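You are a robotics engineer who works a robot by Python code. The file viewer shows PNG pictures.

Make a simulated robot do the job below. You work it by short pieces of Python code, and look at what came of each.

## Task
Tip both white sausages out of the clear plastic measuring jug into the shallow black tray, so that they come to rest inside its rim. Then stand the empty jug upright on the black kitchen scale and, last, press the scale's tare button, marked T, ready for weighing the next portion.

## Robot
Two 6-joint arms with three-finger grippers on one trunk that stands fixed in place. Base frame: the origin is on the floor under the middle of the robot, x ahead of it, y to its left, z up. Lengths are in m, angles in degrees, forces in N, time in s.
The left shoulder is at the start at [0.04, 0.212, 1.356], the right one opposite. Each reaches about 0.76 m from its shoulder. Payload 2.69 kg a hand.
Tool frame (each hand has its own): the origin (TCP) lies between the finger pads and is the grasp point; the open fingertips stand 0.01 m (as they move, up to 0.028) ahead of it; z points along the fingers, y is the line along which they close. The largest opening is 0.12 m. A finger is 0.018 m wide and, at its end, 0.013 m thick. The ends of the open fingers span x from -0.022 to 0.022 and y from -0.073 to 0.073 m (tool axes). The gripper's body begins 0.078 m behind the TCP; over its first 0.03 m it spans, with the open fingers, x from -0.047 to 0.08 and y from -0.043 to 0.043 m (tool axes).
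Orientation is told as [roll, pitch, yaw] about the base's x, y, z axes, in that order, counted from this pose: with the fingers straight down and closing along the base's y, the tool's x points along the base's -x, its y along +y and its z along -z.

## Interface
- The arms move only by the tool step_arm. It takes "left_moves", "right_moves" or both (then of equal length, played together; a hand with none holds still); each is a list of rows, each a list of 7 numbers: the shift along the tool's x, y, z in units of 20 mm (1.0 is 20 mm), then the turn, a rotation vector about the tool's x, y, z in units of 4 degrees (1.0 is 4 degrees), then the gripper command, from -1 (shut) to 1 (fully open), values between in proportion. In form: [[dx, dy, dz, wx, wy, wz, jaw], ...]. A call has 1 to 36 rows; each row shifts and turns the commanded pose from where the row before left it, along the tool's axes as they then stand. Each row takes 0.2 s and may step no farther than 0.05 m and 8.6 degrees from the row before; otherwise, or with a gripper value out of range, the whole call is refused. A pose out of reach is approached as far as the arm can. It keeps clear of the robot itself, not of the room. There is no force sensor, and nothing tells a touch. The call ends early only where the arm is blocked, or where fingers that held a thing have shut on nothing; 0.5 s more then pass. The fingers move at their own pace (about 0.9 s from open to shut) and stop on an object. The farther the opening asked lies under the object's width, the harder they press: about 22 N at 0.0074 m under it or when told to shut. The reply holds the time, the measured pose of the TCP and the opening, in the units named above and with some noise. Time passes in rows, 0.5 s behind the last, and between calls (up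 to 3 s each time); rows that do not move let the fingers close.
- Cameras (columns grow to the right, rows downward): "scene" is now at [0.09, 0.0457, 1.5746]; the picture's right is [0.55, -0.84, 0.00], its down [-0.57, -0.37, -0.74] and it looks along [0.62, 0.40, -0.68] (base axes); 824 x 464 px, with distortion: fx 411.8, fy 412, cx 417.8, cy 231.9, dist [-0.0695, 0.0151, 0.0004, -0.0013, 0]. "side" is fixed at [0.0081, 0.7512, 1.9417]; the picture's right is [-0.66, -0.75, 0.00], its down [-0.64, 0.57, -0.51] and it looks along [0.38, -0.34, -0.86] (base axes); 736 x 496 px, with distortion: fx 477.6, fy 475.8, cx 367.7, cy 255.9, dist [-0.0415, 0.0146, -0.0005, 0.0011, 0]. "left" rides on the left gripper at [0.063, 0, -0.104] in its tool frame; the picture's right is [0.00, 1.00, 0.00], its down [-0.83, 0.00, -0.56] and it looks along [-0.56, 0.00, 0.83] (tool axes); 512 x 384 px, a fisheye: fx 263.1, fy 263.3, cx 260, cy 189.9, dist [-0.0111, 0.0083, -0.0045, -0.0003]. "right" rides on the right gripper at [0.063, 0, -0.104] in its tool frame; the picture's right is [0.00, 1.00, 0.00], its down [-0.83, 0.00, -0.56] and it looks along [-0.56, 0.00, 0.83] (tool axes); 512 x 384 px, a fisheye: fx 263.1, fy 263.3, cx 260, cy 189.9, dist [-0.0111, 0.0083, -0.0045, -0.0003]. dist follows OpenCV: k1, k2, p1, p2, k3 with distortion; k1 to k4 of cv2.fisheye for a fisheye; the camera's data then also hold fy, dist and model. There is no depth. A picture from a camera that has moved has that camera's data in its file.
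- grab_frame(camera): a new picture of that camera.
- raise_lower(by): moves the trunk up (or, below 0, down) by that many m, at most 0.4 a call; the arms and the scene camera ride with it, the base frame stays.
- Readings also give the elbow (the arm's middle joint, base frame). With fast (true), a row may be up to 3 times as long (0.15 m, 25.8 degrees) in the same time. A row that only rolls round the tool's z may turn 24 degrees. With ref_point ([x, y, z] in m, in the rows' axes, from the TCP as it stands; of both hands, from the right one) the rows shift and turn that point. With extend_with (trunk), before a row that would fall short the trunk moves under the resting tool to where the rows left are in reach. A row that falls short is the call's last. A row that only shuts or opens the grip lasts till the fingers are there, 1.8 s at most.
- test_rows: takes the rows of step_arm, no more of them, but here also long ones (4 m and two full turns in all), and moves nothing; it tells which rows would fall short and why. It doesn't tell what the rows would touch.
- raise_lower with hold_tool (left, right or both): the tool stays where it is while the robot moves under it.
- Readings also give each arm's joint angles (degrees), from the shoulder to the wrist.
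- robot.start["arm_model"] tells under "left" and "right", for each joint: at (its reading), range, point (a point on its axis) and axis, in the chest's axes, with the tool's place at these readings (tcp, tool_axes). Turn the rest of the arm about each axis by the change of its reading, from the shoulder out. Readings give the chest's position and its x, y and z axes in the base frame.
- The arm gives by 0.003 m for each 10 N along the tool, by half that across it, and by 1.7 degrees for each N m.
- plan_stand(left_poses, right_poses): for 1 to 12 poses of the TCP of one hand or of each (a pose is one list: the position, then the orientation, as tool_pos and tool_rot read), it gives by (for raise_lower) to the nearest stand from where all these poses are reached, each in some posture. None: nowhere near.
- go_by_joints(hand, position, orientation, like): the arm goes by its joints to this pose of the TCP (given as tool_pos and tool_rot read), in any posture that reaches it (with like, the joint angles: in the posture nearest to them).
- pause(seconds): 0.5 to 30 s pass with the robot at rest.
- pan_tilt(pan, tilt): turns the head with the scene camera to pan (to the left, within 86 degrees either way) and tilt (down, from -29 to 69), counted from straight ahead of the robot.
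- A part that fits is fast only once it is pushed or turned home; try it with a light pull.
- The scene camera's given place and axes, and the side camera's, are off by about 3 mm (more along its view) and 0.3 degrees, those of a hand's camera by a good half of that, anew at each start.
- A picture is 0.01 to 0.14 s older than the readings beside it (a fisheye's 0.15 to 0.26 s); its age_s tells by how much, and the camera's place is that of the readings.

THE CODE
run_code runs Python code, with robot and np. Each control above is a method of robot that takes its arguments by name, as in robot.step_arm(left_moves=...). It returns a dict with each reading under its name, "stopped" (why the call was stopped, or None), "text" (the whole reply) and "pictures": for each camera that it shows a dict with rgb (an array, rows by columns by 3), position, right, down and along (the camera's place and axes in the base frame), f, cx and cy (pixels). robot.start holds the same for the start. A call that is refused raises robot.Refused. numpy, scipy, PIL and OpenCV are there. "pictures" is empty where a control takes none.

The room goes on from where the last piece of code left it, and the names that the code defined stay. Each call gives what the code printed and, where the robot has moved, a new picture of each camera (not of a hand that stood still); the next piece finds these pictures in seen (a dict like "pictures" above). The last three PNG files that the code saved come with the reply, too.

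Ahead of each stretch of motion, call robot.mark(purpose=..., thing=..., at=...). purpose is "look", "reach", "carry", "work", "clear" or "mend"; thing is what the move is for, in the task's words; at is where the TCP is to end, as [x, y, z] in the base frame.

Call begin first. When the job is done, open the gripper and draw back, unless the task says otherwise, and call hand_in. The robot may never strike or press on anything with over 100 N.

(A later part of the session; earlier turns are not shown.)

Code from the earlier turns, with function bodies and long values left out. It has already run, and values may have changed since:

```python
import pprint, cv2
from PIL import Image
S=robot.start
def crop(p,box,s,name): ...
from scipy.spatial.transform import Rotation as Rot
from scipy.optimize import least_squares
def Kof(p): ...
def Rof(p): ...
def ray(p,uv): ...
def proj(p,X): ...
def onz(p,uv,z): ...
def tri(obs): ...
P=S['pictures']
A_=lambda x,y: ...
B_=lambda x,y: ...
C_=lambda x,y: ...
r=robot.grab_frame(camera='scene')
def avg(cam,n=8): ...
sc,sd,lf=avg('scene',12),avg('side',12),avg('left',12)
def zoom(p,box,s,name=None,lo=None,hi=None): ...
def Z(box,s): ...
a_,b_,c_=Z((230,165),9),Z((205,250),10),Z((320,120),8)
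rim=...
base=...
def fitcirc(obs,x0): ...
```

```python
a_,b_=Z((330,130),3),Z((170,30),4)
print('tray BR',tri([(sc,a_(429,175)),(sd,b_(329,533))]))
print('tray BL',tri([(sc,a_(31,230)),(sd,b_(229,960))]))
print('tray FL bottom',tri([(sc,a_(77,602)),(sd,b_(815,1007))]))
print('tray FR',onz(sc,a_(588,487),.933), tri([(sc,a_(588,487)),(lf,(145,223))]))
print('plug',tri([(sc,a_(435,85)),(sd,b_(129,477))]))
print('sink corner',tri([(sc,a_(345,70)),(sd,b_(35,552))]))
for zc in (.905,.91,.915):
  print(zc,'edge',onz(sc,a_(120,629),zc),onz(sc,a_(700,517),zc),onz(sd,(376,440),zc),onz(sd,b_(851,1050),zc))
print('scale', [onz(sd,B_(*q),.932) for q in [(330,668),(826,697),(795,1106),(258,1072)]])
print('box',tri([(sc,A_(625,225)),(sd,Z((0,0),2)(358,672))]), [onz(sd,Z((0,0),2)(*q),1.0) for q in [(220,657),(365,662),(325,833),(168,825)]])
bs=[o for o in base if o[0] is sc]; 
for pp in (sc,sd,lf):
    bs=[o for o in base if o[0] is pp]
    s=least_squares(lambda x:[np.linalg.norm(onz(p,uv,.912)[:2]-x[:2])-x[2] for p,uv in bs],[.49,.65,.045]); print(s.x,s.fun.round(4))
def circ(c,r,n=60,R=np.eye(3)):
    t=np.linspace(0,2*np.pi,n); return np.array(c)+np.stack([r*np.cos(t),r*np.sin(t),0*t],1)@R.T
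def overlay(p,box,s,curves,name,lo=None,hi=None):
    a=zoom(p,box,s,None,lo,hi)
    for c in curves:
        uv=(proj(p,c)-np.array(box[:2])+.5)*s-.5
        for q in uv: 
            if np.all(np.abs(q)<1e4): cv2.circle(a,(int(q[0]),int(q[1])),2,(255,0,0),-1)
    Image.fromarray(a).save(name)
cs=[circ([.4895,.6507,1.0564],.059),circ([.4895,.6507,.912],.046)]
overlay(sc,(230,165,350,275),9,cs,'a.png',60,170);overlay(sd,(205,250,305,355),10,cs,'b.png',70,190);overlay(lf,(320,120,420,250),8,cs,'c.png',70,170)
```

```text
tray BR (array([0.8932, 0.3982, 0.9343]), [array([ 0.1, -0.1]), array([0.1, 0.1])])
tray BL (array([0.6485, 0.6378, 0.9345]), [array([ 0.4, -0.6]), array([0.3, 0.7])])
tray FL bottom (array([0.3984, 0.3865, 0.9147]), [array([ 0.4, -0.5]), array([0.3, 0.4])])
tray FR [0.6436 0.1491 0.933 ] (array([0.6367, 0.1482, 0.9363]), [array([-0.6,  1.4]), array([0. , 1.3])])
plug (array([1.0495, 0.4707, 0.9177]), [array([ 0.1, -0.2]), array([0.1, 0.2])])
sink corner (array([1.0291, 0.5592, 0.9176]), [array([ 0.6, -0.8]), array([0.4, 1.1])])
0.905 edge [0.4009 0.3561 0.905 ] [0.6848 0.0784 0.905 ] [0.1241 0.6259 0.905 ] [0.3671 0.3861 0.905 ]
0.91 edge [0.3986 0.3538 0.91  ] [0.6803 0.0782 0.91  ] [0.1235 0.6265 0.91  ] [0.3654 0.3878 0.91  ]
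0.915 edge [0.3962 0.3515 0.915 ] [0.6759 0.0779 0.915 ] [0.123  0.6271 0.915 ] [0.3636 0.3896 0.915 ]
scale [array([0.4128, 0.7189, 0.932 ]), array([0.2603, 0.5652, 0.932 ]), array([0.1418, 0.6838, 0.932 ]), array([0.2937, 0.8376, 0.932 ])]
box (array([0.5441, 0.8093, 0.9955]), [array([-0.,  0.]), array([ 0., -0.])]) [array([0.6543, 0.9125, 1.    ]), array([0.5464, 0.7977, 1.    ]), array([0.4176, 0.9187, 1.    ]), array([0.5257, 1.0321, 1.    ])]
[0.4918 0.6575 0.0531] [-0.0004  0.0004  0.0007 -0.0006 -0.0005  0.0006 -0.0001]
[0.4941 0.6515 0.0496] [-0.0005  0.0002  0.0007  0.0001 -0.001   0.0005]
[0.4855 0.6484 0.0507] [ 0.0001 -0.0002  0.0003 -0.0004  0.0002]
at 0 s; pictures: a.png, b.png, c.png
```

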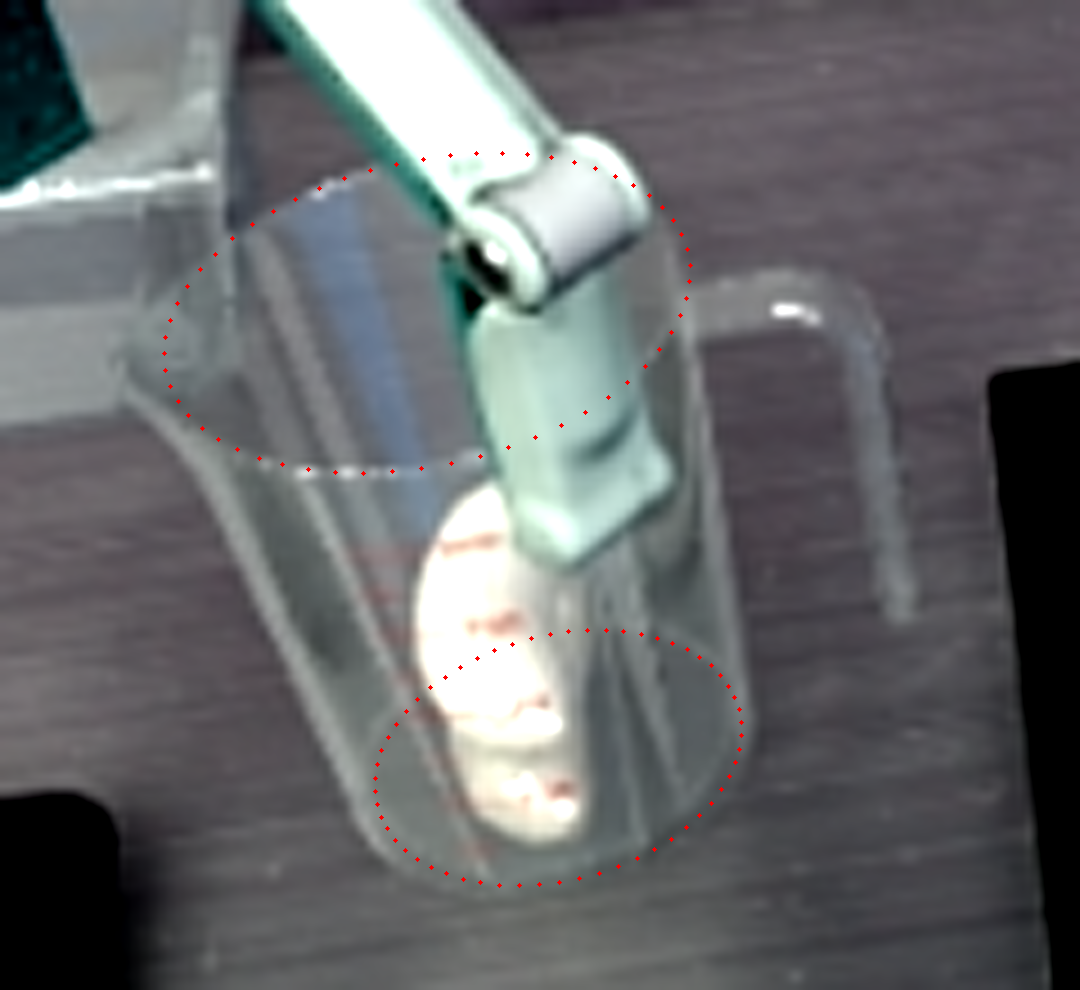

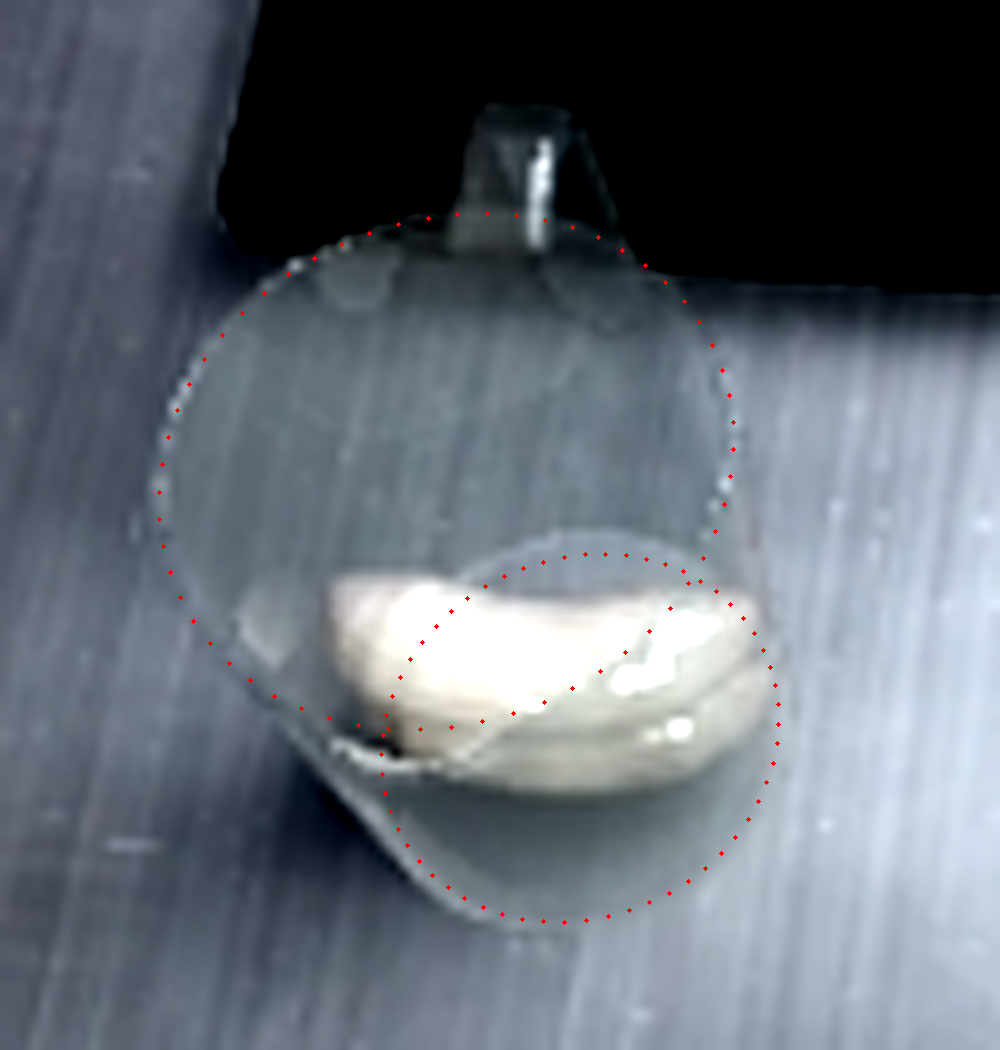

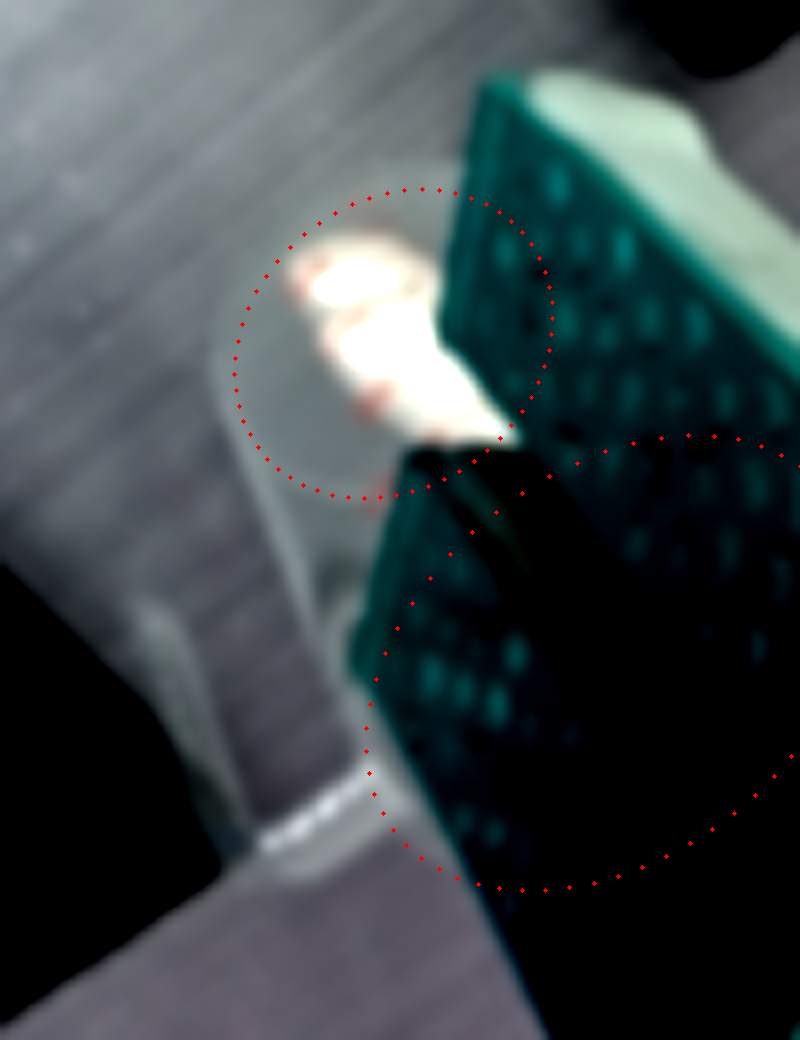

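```python
AM=S['arm_model']['left']; q0=np.array(AM['at']); AX=np.array(AM['axis']); PT=np.array(AM['point']); RG=np.array(AM['range'])
def fk(q,chest=np.array([0.0002,0.0005,1.3563])):
    R=np.eye(3);t=np.zeros(3);pts=[]
    for i in range(7):
        pts.append(R@PT[i]+t+chest)
        if i==2: continue
        Ri=Rot.from_rotvec(AX[i]/np.linalg.norm(AX[i])*np.radians(q[i]-q0[i])).as_matrix()
        t=t+R@(PT[i]-Ri@PT[i]); R=R@Ri
    return R@np.array(AM['tcp'])+t+chest, R@np.array(AM['tool_axes']).T, np.array(pts)
idx=[0,1,3,4,5,6]
def ik(p,R,qi,dz=0,bounded=True):
    ch=np.array([0.0002,0.0005,1.3563+dz])
    def f(x):
        q=np.zeros(7);q[idx]=x;pp,RR,_=fk(q,ch)
        return np.r_[(pp-p)*1000,np.degrees(Rot.from_matrix(RR@R.T).as_rotvec())*4]
    x0=np.clip(np.array(qi,float)[idx],RG[idx,0]+.01,RG[idx,1]-.01)
    s=least_squares(f,x0,bounds=(RG[idx,0],RG[idx,1]) if bounded else (-np.inf,np.inf))
    q=np.zeros(7);q[idx]=s.x;return q,np.linalg.norm(s.fun)
R0=np.diag([-1.,1,-1])
def rpy2R(rpy): return Rot.from_euler('xyz',rpy,degrees=True).as_matrix()@R0
def R2rpy(R): return Rot.from_matrix(R@R0.T).as_euler('xyz',degrees=True)
def ori(yaw,down,roll=0):
    # fingers point at azimuth yaw, 'down' degrees below level; roll 0 = camera below
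    return Rot.from_euler('z',yaw,degrees=True).as_matrix()@Rot.from_euler('y',-(90-down),degrees=True).as_matrix()@R0@Rot.from_euler('z',roll,degrees=True).as_matrix()
def allik(p,R,dz=0,n=25):
    rng=np.random.default_rng(0);out=[]
    for k in range(n):
        q,e=ik(p,R,rng.uniform(RG[:,0],RG[:,1]),dz)
        if e<1 and not any(np.abs(q-o).max()<2 for o in out): out.append(q)
    return out
J=np.array([.489,.650,.912])
for dz in (0,-.15,-.3):
  for yaw in (30,45,60):
    for roll in (0,180):
        for q in allik(J+[0,0,.07],ori(yaw,13,roll),dz,12):
            print(dz,yaw,roll,q.round(0),'elbow',fk(q)[2][3]+[0,0,dz])
zoom(sc,(120,0,330,240),5,'a.png'); zoom(sd,(330,90,620,320),4,'b.png'); zoom(sd,(460,0,580,100),8,'c.png');
```

```text
0 30 0 [38. 38.  0.  2. -6. 30. 34.] elbow [0.2029 0.3941 1.1919]
0 30 0 [26. 39.  0. 22.  3. 19. 33.] elbow [0.165  0.397  1.1641]
0 30 180 [  26.   39.    0.   22.    3.   19. -147.] elbow [0.165  0.3969 1.1641]
0 45 0 [ 24.  34.   0.  34. -90. -17. 128.] elbow [0.1635 0.378  1.1466]
0 45 0 [ 24.  34.   0.  34.  90.  17. -52.] elbow [0.1635 0.378  1.1466]
0 45 180 [ 24.  34.   0.  34.  90.  17. 128.] elbow [0.1635 0.3779 1.1466]
0 45 180 [ 24.  34.   0.  34. -90. -17. -52.] elbow [0.1635 0.3779 1.1466]
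0 60 0 [ 43.  28.   0.   7.  79.  31. -44.] elbow [0.2363 0.3506 1.186 ]
0 60 0 [ 38.  28.   0.  17. -89. -31. 126.] elbow [0.2196 0.3517 1.1694]
0 60 0 [ 38.  28.   0.  17.  91.  31. -54.] elbow [0.2196 0.3517 1.1693]
0 60 180 [ 38.  28.   0.  17.  90.  31. 126.] elbow [0.2198 0.3516 1.1695]
0 60 180 [  43.   28.    0.    7. -101.  -31.  -44.] elbow [0.2361 0.3506 1.1858]
0 60 180 [ 38.  28.   0.  17. -90. -31. -54.] elbow [0.2198 0.3517 1.1695]
-0.15 30 0 [  4.  60.   0.  75.  -0. -19.  63.] elbow [0.077  0.466  1.0616]
-0.15 30 180 [   4.   60.    0.   75.   -0.  -19. -117.] elbow [0.077  0.466  1.0615]
-0.15 45 0 [ 11.  51.   0.  79. -14. -40.  67.] elbow [0.1036 0.4406 1.0317]
-0.15 45 180 [  11.   51.    0.   79.  -14.  -40. -113.] elbow [0.1037 0.4406 1.0316]
-0.15 60 0 [ 22.  41.   0.  74. -28. -54.  67.] elbow [0.1496 0.4041 1.0117]
-0.15 60 0 [  22.   41.    0.   74.  152.   54. -113.] elbow [0.1496 0.4041 1.0117]
-0.15 60 180 [ 22.  41.   0.  74. 152.  54.  67.] elbow [0.1496 0.404  1.0117]
-0.15 60 180 [  22.   41.    0.   74.  -28.  -54. -113.] elbow [0.1496 0.404  1.0117]
-0.3 30 0 [  -5.   90.    0.   88. -162.   29. -103.] elbow [0.0675 0.5055 1.0539]
-0.3 30 0 [ -5.  90.   0.  88.  18. -28.  77.] elbow [0.0675 0.5055 1.0539]
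-0.3 30 180 [  -5.   90.    0.   88. -162.   29.   77.] elbow [0.0675 0.5055 1.0539]
-0.3 30 180 [  -5.   90.    0.   88.   18.  -28. -103.] elbow [0.0675 0.5055 1.0539]
-0.3 45 0 [ 22.  65.   0.  91.   9. -57.  53.] elbow [0.111  0.4783 0.9521]
-0.3 45 0 [-31. 115.   0.  91.  11. -46. 122.] elbow [0.1275 0.4782 1.1477]
-0.3 45 180 [  22.   65.    0.   91.    9.  -57. -127.] elbow [0.1111 0.4783 0.952 ]
-0.3 45 180 [-31. 115.   0.  91.  11. -46. -58.] elbow [0.1275 0.4782 1.1477]
-0.3 60 0 [ 35.  49.   0.  87. -12. -72.  48.] elbow [0.1729 0.4343 0.9159]
-0.3 60 0 [-44. 131.   0.  87.  30. -57. 132.] elbow [0.1919 0.4342 1.1763]
-0.3 60 0 [ -44.  131.    0.   87. -150.   57.  -48.] elbow [0.1919 0.4342 1.1763]
-0.3 60 180 [  35.   49.    0.   87.  -12.  -72. -132.] elbow [0.1729 0.4343 0.9159]
-0.3 60 180 [ -44.  131.    0.   87. -150.   57.  132.] elbow [0.1919 0.4342 1.1763]
-0.3 60 180 [-44. 131.   0.  87.  30. -57. -48.] elbow [0.1919 0.4342 1.1763]
at 0 s; pictures: a.png, b.png, c.png
```

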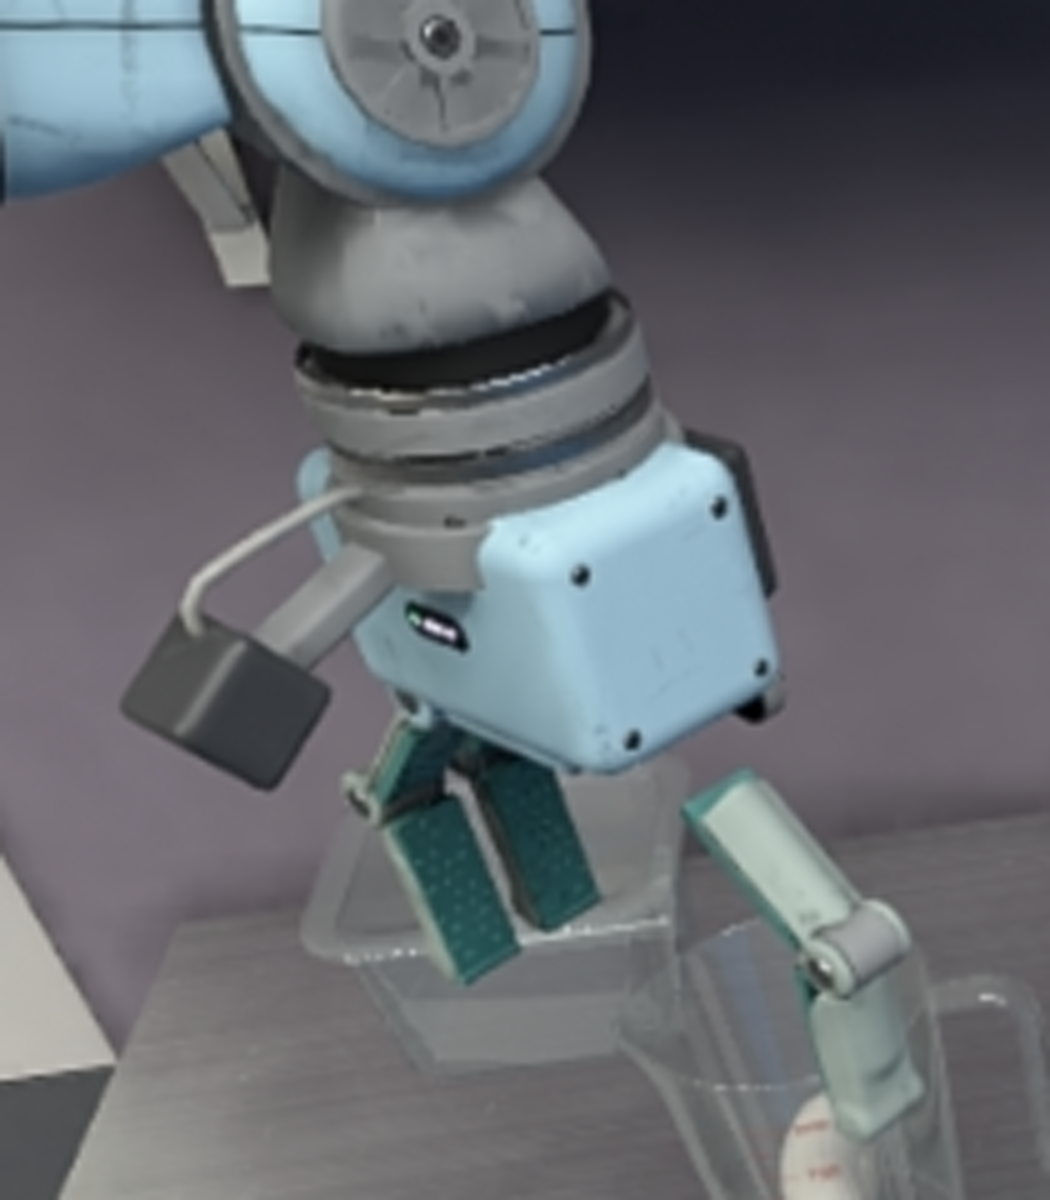

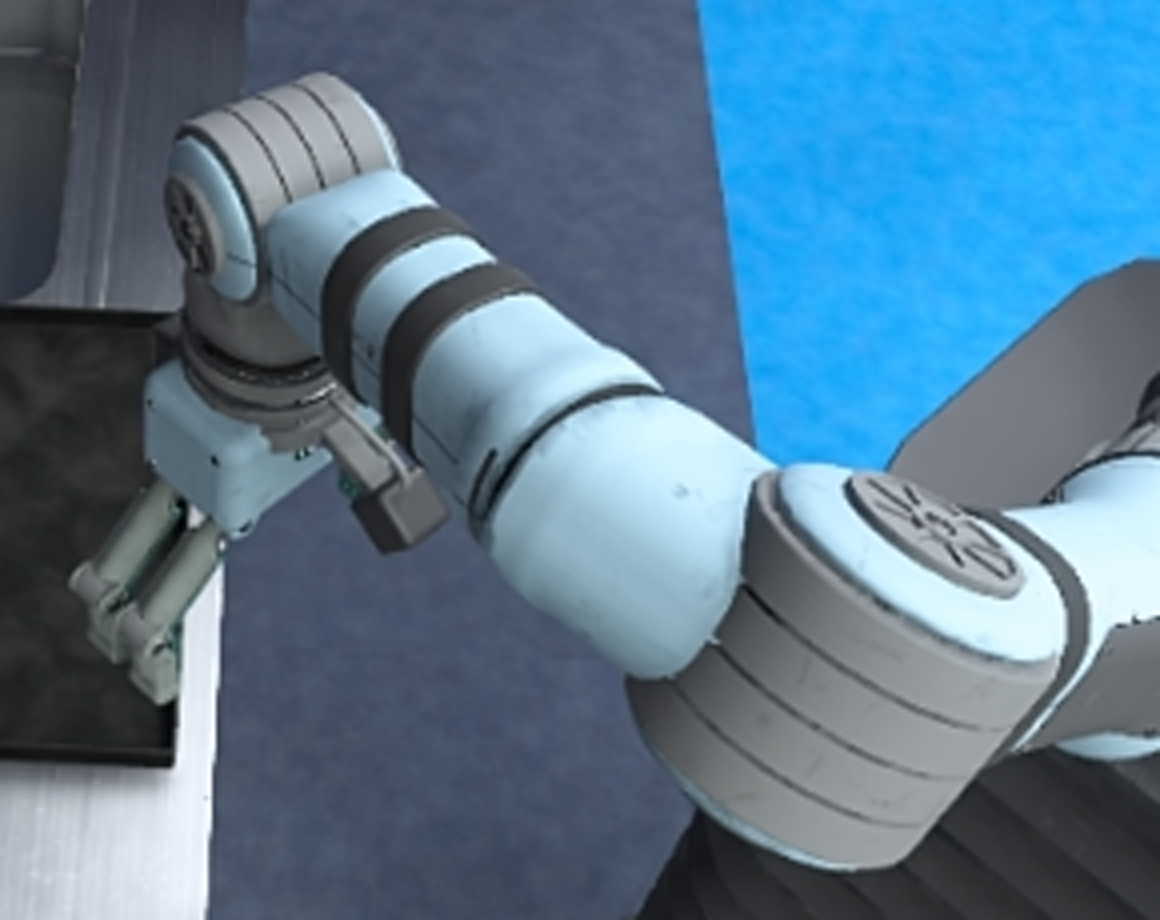

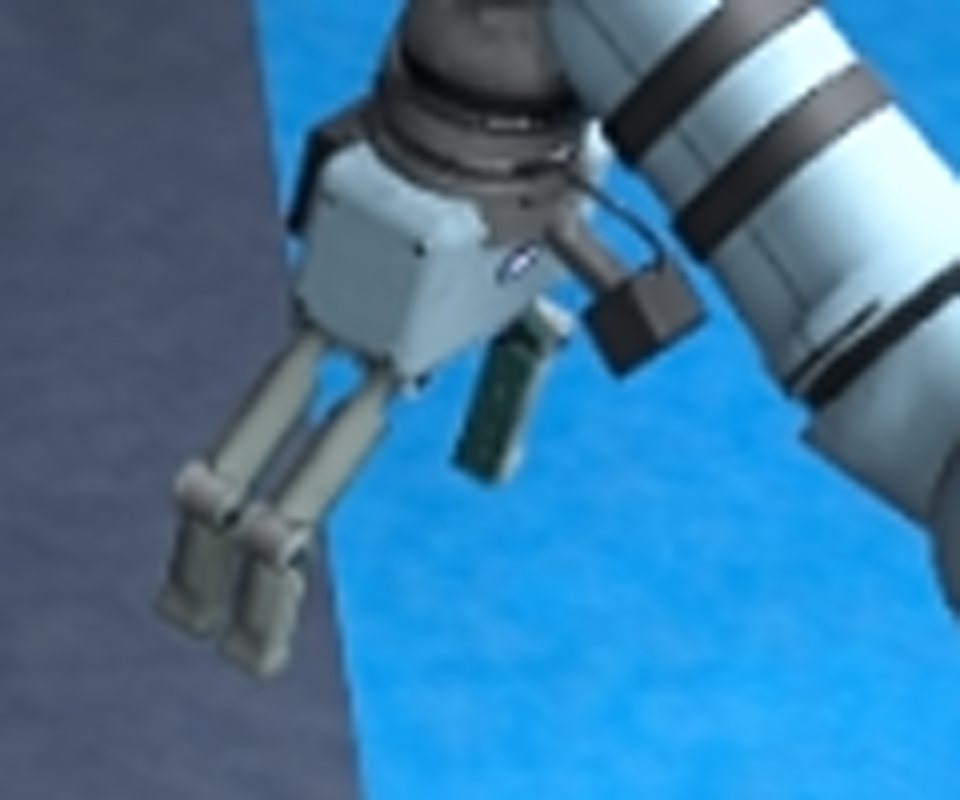

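```python
a_,b_=Z((120,0),5),Z((330,90),4)
Tp=np.array(S['left_tool_pos']);TR=rpy2R(S['left_tool_rot'])
tl=lambda X:(np.array(X)-Tp)@TR
def ony(p,uv,y):
    o,d=ray(p,uv);o=tl(o);d=d@TR;return o+d*(y-o[1])/d[1]
for q in [(170,738),(270,790),(331,692),(235,638)]: print('cam',ony(sc,a_(*q),-.0125))
for q in [(595,772),(778,690),(770,595),(740,445),(505,530),(715,465)]: print('palm',ony(sc,a_(*q),-.04))
for q in [(380,553),(408,548),(352,510),(380,492)]: print('cam s',ony(sd,b_(*q),.0125))
for q in [(145,460),(225,537),(147,385)]: print('palm s',ony(sd,b_(*q),.04))
for dz in (-.06,-.10,-.14):
    print('dz',dz)
    q=np.array([11,51,0,79,-14,-40,67.])
    for nm,p,R in [('pre',J+[-.1,-.09,.12],ori(42,18,-4)),('grasp',J+[0,0,.067],ori(42,18,-4)),('lift',J+[0,-.02,.13],ori(40,18,-4)),('mid',[.58,.48,1.05],ori(28,18,-4)),('tray',[.64,.32,1.05],ori(15,15,-30)),('p90',[.66,.29,1.03],ori(12,8,-90)),('p120',[.66,.31,1.04],ori(12,3,-125)),('p145',[.66,.31,1.07],ori(12,0,-150)),('back',[.64,.32,1.06],ori(15,15,-60)),('back2',[.45,.55,1.06],ori(40,18,-4)),('above',[.29,.71,1.03],ori(60,18,-4)),('place',[.29,.71,1.0],ori(60,18,-4)),('out',[.245,.632,1.03],ori(60,18,-4)),('T',[.253,.60,.96],ori(60,50,0)),('T',[.253,.60,.96],ori(60,70,0))]:
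        q,e=ik(np.array(p),R,q,dz);print('  ',nm,q.round(0),round(e,1),(fk(q)[2][3]+[0,0,dz]).round(3))
```

```text
cam [ 0.0876 -0.0125 -0.121 ]
cam [ 0.0752 -0.0125 -0.1035]
cam [ 0.0573 -0.0125 -0.1153]
cam [ 0.0699 -0.0125 -0.1324]
palm [ 0.0264 -0.04   -0.0904]
palm [-0.0204 -0.04   -0.086 ]
palm [-0.0242 -0.04   -0.1065]
palm [-0.0258 -0.04   -0.1384]
palm [ 0.0284 -0.04   -0.1426]
palm [-0.0189 -0.04   -0.1368]
cam s [ 0.0704  0.0125 -0.1045]
cam s [ 0.0819  0.0125 -0.1204]
cam s [ 0.0548  0.0125 -0.1147]
cam s [ 0.0657  0.0125 -0.137 ]
palm s [-0.0257  0.04   -0.088 ]
palm s [ 0.0193  0.04   -0.0853]
palm s [-0.0244  0.04   -0.1343]
dz -0.06
   pre [-26.  66.   0. 112. -19. -60. 101.] 0.0 [0.013 0.48  1.176]
   grasp [ 14.  44.   0.  61. -19. -25.  71.] 0.0 [0.118 0.414 1.097]
   lift [  8.  51.   0.  80.  -6. -37.  65.] 0.0 [0.094 0.441 1.119]
   mid [ 22.  30.   0.  85.  -8. -43.  41.] 0.0 [0.16  0.357 1.07 ]
   tray [ 28.   9.   0.  82. -14. -37.  52.] 0.0 [0.2   0.256 1.053]
   p90 [ 29.   5.   0.  69. -29. -19. 123.] 0.0 [0.206 0.236 1.055]
   p120 [ 29.   7.   0.  67. -40. -13. 171.] 0.0 [0.205 0.249 1.055]
   p145 [ 29.  10.   0.  73. -15. -15. 172.] 15.4 [0.203 0.262 1.056]
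   back [ 28.   9.   0.  83. -13. -39.  81.] 0.0 [0.202 0.257 1.055]
   back2 [ -5.  55.   0. 107. -11. -58.  76.] 0.0 [0.052 0.451 1.125]
   above [-54.  90.   0.  92. -14. -63. 147.] 16.7 [0.056 0.505 1.274]
   place [-48.  82.   0.  90. -18. -57. 140.] 0.0 [0.028 0.502 1.248]
   out [-63.  90.   0. 113. -17. -88. 150.] 27.9 [0.052 0.505 1.272]
   T [-48.  90.   0. 109.  19. -61. 121.] 37.3 [0.058 0.505 1.276]
   T [-33.  90.   0.  89.  69. -55.  72.] 39.1 [0.063 0.505 1.282]
dz -0.1
   pre [-39.  90.   0. 118. -13. -69. 124.] 2.7 [0.062 0.505 1.239]
   grasp [-66. 122.   0.  82.  -8. -43. 166.] 40.7 [0.193 0.461 1.294]
   lift [-62. 124.   0.  86.  -6. -48. 162.] 0.0 [0.196 0.457 1.307]
   mid [-66. 147.   0.  91.   1. -52. 170.] 4.2 [0.276 0.372 1.331]
   tray [-49. 147.   0. 109.  -5. -45. 172.] 139.4 [0.244 0.372 1.396]
   p90 [-66. 147.   0.  95. 144.  57.  91.] 122.6 [0.276 0.372 1.331]
   p120 [-66. 147.   0.  94. 146.  60. 124.] 112.4 [0.276 0.372 1.331]
   p145 [-66. 147.   0.  94. 146.  64. 149.] 106.3 [0.276 0.372 1.331]
   back [-61. 147.   0.  98. 152.  52.  58.] 90.9 [0.269 0.372 1.351]
   back2 [-48. 107.   0. 111. 164.  64. -36.] 28.5 [0.123 0.492 1.294]
   above [-48.  87.   0.  93. 164.  66. -39.] 42.5 [0.047 0.505 1.225]
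   place [-52.  88.   0.  92. 164.  63. -36.] 23.7 [0.048 0.505 1.227]
   out [-58.  89.   0. 117. 164.  94. -37.] 52.0 [0.049 0.505 1.229]
   T [-64.  87.   0. 113. 164.  68. -34.] 95.0 [0.038 0.505 1.224]
   T [-22.  90.   0.  88.  72. -67.  67.] 53.3 [0.066 0.505 1.246]
dz -0.14
   pre [-31.  90.   0. 121.  -6. -74. 116.] 18.7 [0.064 0.505 1.202]
   grasp [-66. 124.   0.  81.  -6. -45. 166.] 12.1 [0.201 0.456 1.258]
   lift [-50. 118.   0.  90.  -2. -45. 149.] 0.0 [0.165 0.47  1.285]
   mid [-59. 146.   0.  94.   5. -50. 165.] 0.0 [0.263 0.375 1.319]
   tray [-44. 147.   0. 109.  -3. -41. 172.] 126.5 [0.231 0.372 1.374]
   p90 [-62. 147.   0.  97. 145.  57.  90.] 113.5 [0.27  0.372 1.306]
   p120 [-64. 147.   0.  94. 146.  61. 124.] 102.1 [0.273 0.372 1.299]
   p145 [-61. 147.   0.  96. 147.  63. 148.] 98.1 [0.269 0.372 1.311]
   back [-55. 147.   0. 101. 155.  49.  55.] 84.6 [0.258 0.372 1.334]
   back2 [-36.  98.   0. 114. 164.  64. -50.] 38.3 [0.087 0.503 1.233]
   above [-41.  85.   0.  94. 164.  70. -46.] 66.0 [0.045 0.504 1.18 ]
   place [-46.  87.   0.  93. 164.  67. -41.] 48.6 [0.046 0.505 1.184]
   out [-50.  86.   0. 120. 164.  99. -45.] 74.4 [0.042 0.505 1.182]
   T [-56.  81.   0. 121. 164.  79. -46.] 118.1 [0.017 0.502 1.168]
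   T [-12.  90.   0.  87.  74. -79.  62.] 61.9 [0.067 0.505 1.211]
at 0 s; pictures: none, as the robot has not moved
```

```python
def oriU(yaw,down,roll=0): return ori(yaw,down,180+roll)
for dz in (0,-.025):
    print('dz',dz)
    for nm,p,R in [('pre',J+[-.1,-.09,.12],oriU(42,18,4)),('pre2',J+[-.06,-.054,.085],oriU(42,18,4)),('grasp',J+[0,0,.067],oriU(42,18,4)),('lift',J+[0,-.02,.13],oriU(42,18,4)),('mid',[.58,.48,1.05],oriU(37,18,4)),('tray',[.66,.34,1.05],oriU(32,15,-30)),('p90',[.68,.31,1.03],oriU(30,8,-90)),('p120',[.68,.32,1.04],oriU(30,3,-125)),('p145',[.68,.32,1.07],oriU(30,0,-150)),('back',[.64,.36,1.08],oriU(32,15,-60)),('back2',[.45,.55,1.06],oriU(45,18,4)),('above',[.29,.71,1.03],oriU(65,18,4)),('place',[.29,.71,1.0],oriU(65,18,4)),('out',[.252,.628,1.02],oriU(65,18,4)),('T+',[.245,.585,.99],oriU(65,50,0)),('T',[.245,.585,.965],oriU(65,50,0)),('T',[.25,.59,.965],oriU(65,70,0))]:
        q,e=ik(np.array(p),R,[11,35,0,69,-30,-40,-70.],dz);print('  ',nm,q.round(0),round(e,1),(fk(q)[2][3]+[0,0,dz]).round(3))
```

```text
dz 0
   pre [-19.  49.   0. 101. -29. -49. -94.] 0.0 [0.003 0.435 1.167]
   pre2 [ -5.  42.   0.  80. -33. -34. -98.] 0.0 [0.049 0.409 1.137]
   grasp [ 22.  37.   0.  40. -60. -12. -84.] 0.0 [0.152 0.388 1.149]
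   lift [  11.   43.    0.   68.  -20.  -30. -117.] 0.0 [0.11  0.412 1.151]
   mid [  24.   21.    0.   72.  -31.  -39. -130.] 0.0 [0.175 0.318 1.117]
   tray [ 38.   2.   0.  50. -63. -33. -81.] 0.0 [0.242 0.222 1.142]
   p90 [  51.   -1.    0.   12. -117.  -34.   36.] 3.9 [0.286 0.207 1.195]
   p120 [  51.   -0.    0.   12. -125.  -37.   78.] 6.9 [0.284 0.212 1.192]
   p145 [  47.   -0.    0.   23. -121.  -36.   96.] 0.0 [0.274 0.211 1.178]
   back [ 32.   5.   0.  67. -47. -39. -68.] 0.0 [0.22  0.237 1.124]
   back2 [  -2.   41.    0.   97.  -24.  -54. -113.] 0.0 [0.061 0.403 1.133]
   above [-28.  63.   0.  84. -22. -55. -70.] 0.0 [0.004 0.474 1.227]
   place [-21.  56.   0.  77. -29. -50. -72.] 0.0 [0.006 0.454 1.192]
   out [-39.  60.   0. 105. -28. -72. -66.] 0.0 [-0.031  0.467  1.227]
   T+ [-53.  90.   0. 111.  16. -61. -50.] 13.9 [0.057 0.505 1.334]
   T [-50.  82.   0. 108.  14. -58. -58.] 0.0 [0.027 0.503 1.309]
   T [-45.  90.   0.  93.  58. -43. -90.] 9.6 [0.059 0.505 1.337]
dz -0.025
   pre [-22.  55.   0. 106. -25. -54. -92.] 0.0 [0.004 0.453 1.166]
   pre2 [  -7.   46.    0.   86.  -27.  -38. -101.] 0.0 [0.043 0.423 1.125]
   grasp [  17.   40.    0.   51.  -34.  -17. -106.] 0.0 [0.134 0.399 1.124]
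   lift [  10.   46.    0.   74.  -14.  -34. -120.] 0.0 [0.104 0.422 1.135]
   mid [  24.   22.    0.   77.  -26.  -43. -135.] 0.0 [0.175 0.323 1.095]
   tray [ 37.   2.   0.  58. -55. -36. -90.] 0.0 [0.239 0.222 1.115]
   p90 [ 44.  -1.   0.  33. -97. -31.  12.] 0.0 [0.264 0.206 1.141]
   p120 [  45.   -0.    0.   29. -111.  -33.   61.] 0.0 [0.268 0.211 1.145]
   p145 [  42.   -0.    0.   40. -104.  -31.   76.] 0.0 [0.257 0.211 1.132]
   back [ 33.   5.   0.  72. -42. -43. -74.] 0.0 [0.222 0.238 1.101]
   back2 [  -2.   44.    0.  102.  -19.  -58. -114.] 0.0 [0.062 0.416 1.12 ]
   above [-35.  72.   0.  90. -16. -59. -63.] 0.0 [0.011 0.492 1.243]
   place [-26.  62.   0.  83. -23. -54. -70.] 0.0 [0.003 0.471 1.196]
   out [-47.  71.   0. 110. -21. -78. -58.] 0.0 [-0.01   0.49   1.247]
   T+ [-49.  90.   0. 113.  20. -67. -54.] 28.6 [0.058 0.505 1.311]
   T [-53.  90.   0. 111.  16. -61. -50.] 13.9 [0.057 0.505 1.309]
   T [-40.  90.   0.  93.  62. -49. -94.] 23.7 [0.061 0.505 1.314]
at 0 s; pictures: none, as the robot has not moved
```

```python
GP=np.array([[x,y,z] for x in(-.022,.022) for y in(-.075,.075) for z in(.01,-.035)]+[[x,y,z] for x in(-.047,.03) for y in(-.043,.043) for z in(-.078,-.14)]+[[.09,0,-.12],[.075,0,-.1]])
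Rg=oriU(43,17,4); Pg=J+[0,0,.066]
Ppre=Pg-Rg[:,2]*.115
qp,e=ik(Ppre,Rg,[11,35,0,69,-30,-40,-70.]);print(Ppre,qp,e,R2rpy(Rg));print(Rg)
for s in np.linspace(0,1,16):
    p,R,pts=fk(q0+(qp-q0)*s); G=p+GP@R.T
    print(round(s,2),p.round(3),'minz',G[:,2].min().round(3),'djug',(np.linalg.norm(G[:,:2]-J[:2],axis=1).min()-.06).round(3),'elbow',pts[3].round(2))
for nm,p,R in [('grasp',Pg,Rg),('p90',[.655,.30,1.03],oriU(18,10,-90)),('p120',[.655,.31,1.04],oriU(18,5,-125)),('p145',[.655,.31,1.07],oriU(18,0,-150)),('above',[.29,.71,1.03],oriU(80,17,4)),('place',[.29,.71,1.0],oriU(80,17,4)),('out',[.275,.625,1.02],oriU(80,17,4)),('T+',[.25,.585,1.0],oriU(85,40,0)),('T',[.25,.59,.97],oriU(85,40,0)),('T',[.25,.59,.97],oriU(90,50,0))]:
    q,e=ik(np.array(p),R,[11,35,0,69,-30,-40,-70.],0);print('  ',nm,q.round(0),round(e,1),(fk(q)[2][3]).round(3))
import inspect
print([m for m in dir(robot) if not m.startswith('_')])
```

```text
[0.4086 0.575  1.0116] [-11.6952  43.4542   0.      90.6262 -33.6494 -42.4249 -95.8687] 7.641380558820905e-13 [ -12.8528   72.5493 -150.4508]
[[ 0.2609  0.6654  0.6994]
 [ 0.1479 -0.7435  0.6522]
 [ 0.954  -0.0667 -0.2924]]
0.0 [0.311 0.423 1.269] minz 1.259 djug 0.158 elbow [0.07 0.45 1.52]
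0.07 [0.33  0.455 1.249] minz 1.231 djug 0.117 elbow [0.07 0.47 1.5 ]
0.13 [0.347 0.485 1.229] minz 1.204 djug 0.08 elbow [0.07 0.48 1.47]
0.2 [0.363 0.512 1.211] minz 1.177 djug 0.049 elbow [0.07 0.49 1.45]
0.27 [0.378 0.538 1.192] minz 1.151 djug 0.023 elbow [0.07 0.5  1.42]
0.33 [0.39  0.56  1.175] minz 1.128 djug 0.003 elbow [0.07 0.5  1.39]
0.4 [0.399 0.58  1.157] minz 1.106 djug -0.011 elbow [0.07 0.51 1.36]
0.47 [0.407 0.596 1.141] minz 1.082 djug -0.02 elbow [0.07 0.5  1.34]
0.53 [0.412 0.608 1.124] minz 1.061 djug -0.031 elbow [0.06 0.5  1.31]
0.6 [0.415 0.617 1.108] minz 1.043 djug -0.038 elbow [0.06 0.5  1.28]
0.67 [0.417 0.621 1.091] minz 1.027 djug -0.038 elbow [0.05 0.49 1.26]
0.73 [0.417 0.621 1.075] minz 1.015 djug -0.028 elbow [0.05 0.48 1.23]
0.8 [0.415 0.616 1.059] minz 1.005 djug -0.011 elbow [0.04 0.47 1.21]
0.87 [0.414 0.607 1.043] minz 0.999 djug 0.01 elbow [0.04 0.45 1.18]
0.93 [0.411 0.593 1.027] minz 0.995 djug 0.035 elbow [0.03 0.43 1.16]
1.0 [0.409 0.575 1.012] minz 0.983 djug 0.058 elbow [0.02 0.41 1.14]
   grasp [ 22.  36.   0.  38. -69. -13. -75.] 0.0 [0.156 0.385 1.148]
   p90 [ 31.   3.   0.  54. -71. -17. -14.] 0.0 [0.214 0.226 1.119]
   p120 [ 31.   4.   0.  51. -96. -16.  46.] 0.0 [0.214 0.231 1.119]
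   p145 [  30.    4.    0.   56. -102.  -16.   76.] 0.0 [0.21  0.232 1.117]
   above [-11.  53.   0.  80. -23. -68. -83.] 0.0 [0.035 0.446 1.178]
   place [ -7.  48.   0.  72. -29. -63. -82.] 0.0 [0.044 0.429 1.157]
   out [-17.  45.   0.  98. -30. -82. -84.] 0.0 [0.007 0.42  1.151]
   T+ [-22.  59.   0. 110.   5. -92. -74.] 0.0 [0.008 0.463 1.205]
   T [-20.  52.   0. 103.  -1. -87. -78.] 0.0 [0.005 0.443 1.177]
   T [-18.  59.   0. 101.  17. -87. -75.] 0.0 [0.019 0.464 1.205]
['Refused', 'start']
at 0 s; pictures: none, as the robot has not moved
```

```python
def jugdist(G):
    r=np.linalg.norm(G[:,:2]-J[:2],axis=1)-.066; h=G[:,2]-1.057
    return np.min(np.hypot(np.maximum(r,0),np.maximum(h,0)))
for back in (.14,.16,.18):
  for z in (1.03,1.06,1.09):
    for down in (17,30):
        Rw=oriU(43,down,4); Pw=np.r_[J[:2]-back*np.array([np.cos(np.radians(43)),np.sin(np.radians(43))]),z]
        qp,e=ik(Pw,Rw,[11,35,0,69,-30,-40,-70.])
        d=min(jugdist(fk(q0+(qp-q0)*s)[0]+GP@fk(q0+(qp-q0)*s)[1].T) for s in np.linspace(0,1,30))
        print(back,z,down,qp.round(0),round(e,1),'clear',round(d,3))
```

```text
0.14 1.03 17 [-19.  47.   0. 102. -32. -50. -94.] 0.0 clear 0.041
0.14 1.03 30 [ -18.   57.    0.  106.   -7.  -57. -103.] 0.0 clear 0.048
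0.14 1.06 17 [-21.  54.   0. 108. -27. -56. -93.] 0.0 clear 0.057
0.14 1.06 30 [-21.  65.   0. 111.  -2. -60. -98.] 0.0 clear 0.065
0.14 1.09 17 [-24.  62.   0. 113. -22. -62. -89.] 0.0 clear 0.071
0.14 1.09 30 [-27.  78.   0. 115.   2. -63. -86.] 0.0 clear 0.082
0.16 1.03 17 [-23.  47.   0. 106. -34. -53. -93.] 0.0 clear 0.047
0.16 1.03 30 [-23.  58.   0. 111.  -9. -59. -99.] 0.0 clear 0.054
0.16 1.06 17 [-25.  54.   0. 112. -28. -59. -91.] 0.0 clear 0.063
0.16 1.06 30 [-26.  68.   0. 116.  -4. -63. -92.] 0.0 clear 0.07
0.16 1.09 17 [-28.  63.   0. 118. -23. -65. -87.] 0.0 clear 0.076
0.16 1.09 30 [-39.  90.   0. 120.  -1. -66. -68.] 0.6 clear 0.084
0.18 1.03 17 [-26.  46.   0. 110. -36. -56. -92.] 0.0 clear 0.05
0.18 1.03 30 [-27.  58.   0. 115. -11. -62. -96.] 0.0 clear 0.06
0.18 1.06 17 [-29.  54.   0. 116. -30. -62. -90.] 0.0 clear 0.065
0.18 1.06 30 [-31.  70.   0. 120.  -7. -67. -87.] 0.0 clear 0.074
0.18 1.09 17 [-32.  64.   0. 122. -25. -69. -85.] 0.0 clear 0.08
0.18 1.09 30 [-41.  90.   0. 124.  -3. -71. -66.] 3.8 clear 0.089
at 0 s; pictures: none, as the robot has not moved
```

```python
Rw=oriU(43,20,4); Pw=np.r_[J[:2]-.14*np.array([np.cos(np.radians(43)),np.sin(np.radians(43))]),1.065]
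qp,e=ik(Pw,Rw,[11,35,0,69,-30,-40,-70.]);print(qp,e)
robot.mark(purpose='reach',thing='clear plastic measuring jug',at=[float(x) for x in Pg])
r=robot.go_by_joints(hand='left',position=Pw.tolist(),orientation=R2rpy(Rw).tolist(),like=qp.tolist())
print(r['text'],r['stopped']); print(Pw,R2rpy(Rw))
```

```text
[-21.9244  57.6016   0.     109.8905 -20.0547 -58.3594 -93.8223] 3.2940159052827687e-13
clock: 2.8
left_tool_pos: [0.386, 0.5553, 1.0659]
left_tool_rot: [-11.1, 69.6, -148.8]
left_grip_width: 0.1202
left_joint angles: [-22.1, 57.9, 0.0, 109.9, -20.1, -58.2, -93.5]
left_elbow: [0.0038, 0.4598, 1.2007]
right_tool_pos: [0.5531, -0.2122, 1.1359]
right_tool_rot: [0.1, 0.1, 0.0]
right_grip_width: 0.1197
right_joint angles: [69.8, 0.0, 0.0, 45.2, 0.0, -115.1, 0.0]
right_elbow: [0.3244, -0.2093, 1.2782]
trunk travel left (down, up): [-0.483, 0.014]
chest position: [0.0001, 0.0006, 1.356]
chest axes: [[1.0, 0.0, -0.0002], [0.0, 1.0, -0.0002], [0.0002, 0.0002, 1.0]]
head pan, tilt: [33.1, 42.6] None
[0.3866 0.5545 1.065 ] [ -10.8494   69.62   -148.555 ]
at 3 s; pictures: scene, left, side
```

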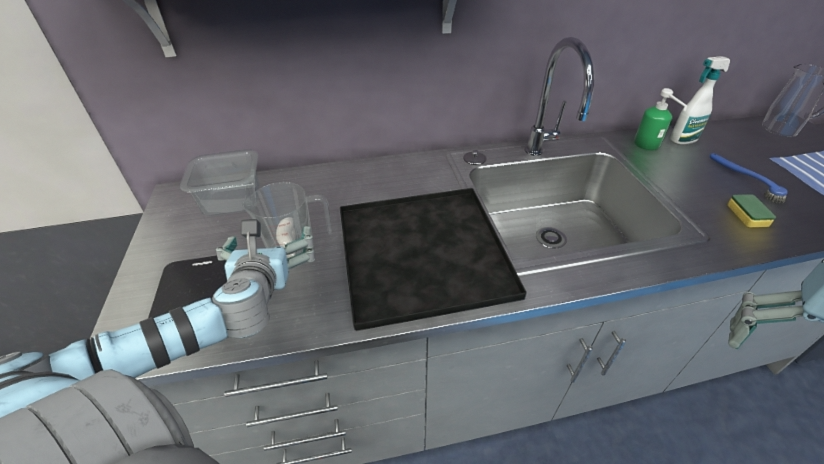

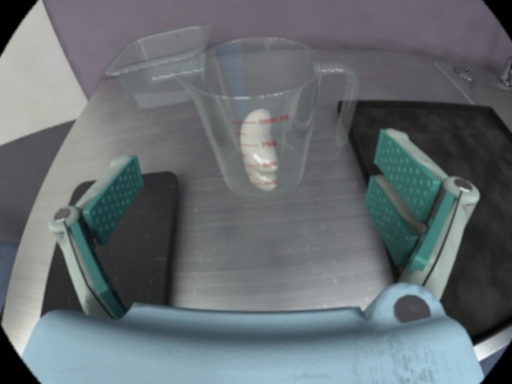

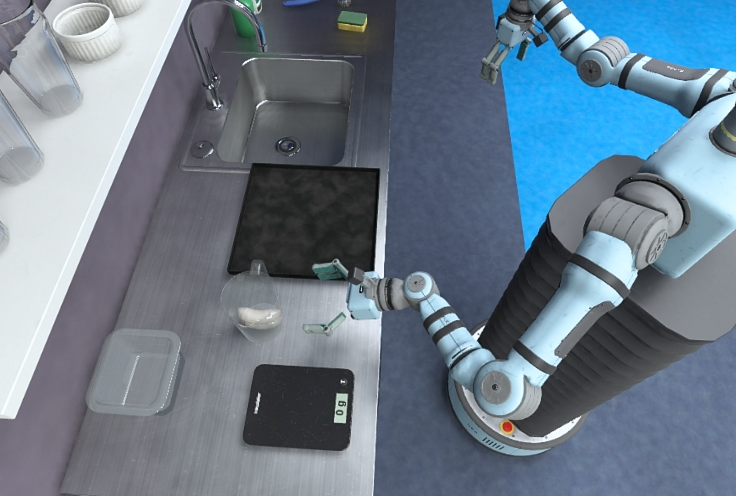

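```python
r1=r; l1=avg('left',16); sc1=avg('scene',4); sd1=avg('side',4)
cs=[circ([.4895,.6507,1.0564],.059),circ([.4895,.6507,.912],.049)]
overlay(l1,(170,20,380,210),5,cs,'a.png',50,180); zoom(l1,(170,20,380,210),6,'b.png',60,170)
Tp=np.array(r['left_tool_pos']);TR=rpy2R(r['left_tool_rot'])
tips=np.array([[.009,-.06,.01],[-.009,-.06,.01],[.022,.06,.01],[.004,.06,.01],[-.004,.06,.01],[-.022,.06,.01],[.009,-.073,.01],[.022,.073,.01]])
overlay(l1,(0,100,512,340),2,[Tp+tips@TR.T],'c.png')
print(l1['position'],tl(l1['position']),Rof(l1).T@TR)
```

```text
[0.334  0.4991 1.1604] [ 0.0629  0.0011 -0.1041] [[-0.0063  1.     -0.0019]
 [-0.8322 -0.0063 -0.5546]
 [-0.5545 -0.002   0.8321]]
at 3 s; pictures: a.png, b.png, c.png
```

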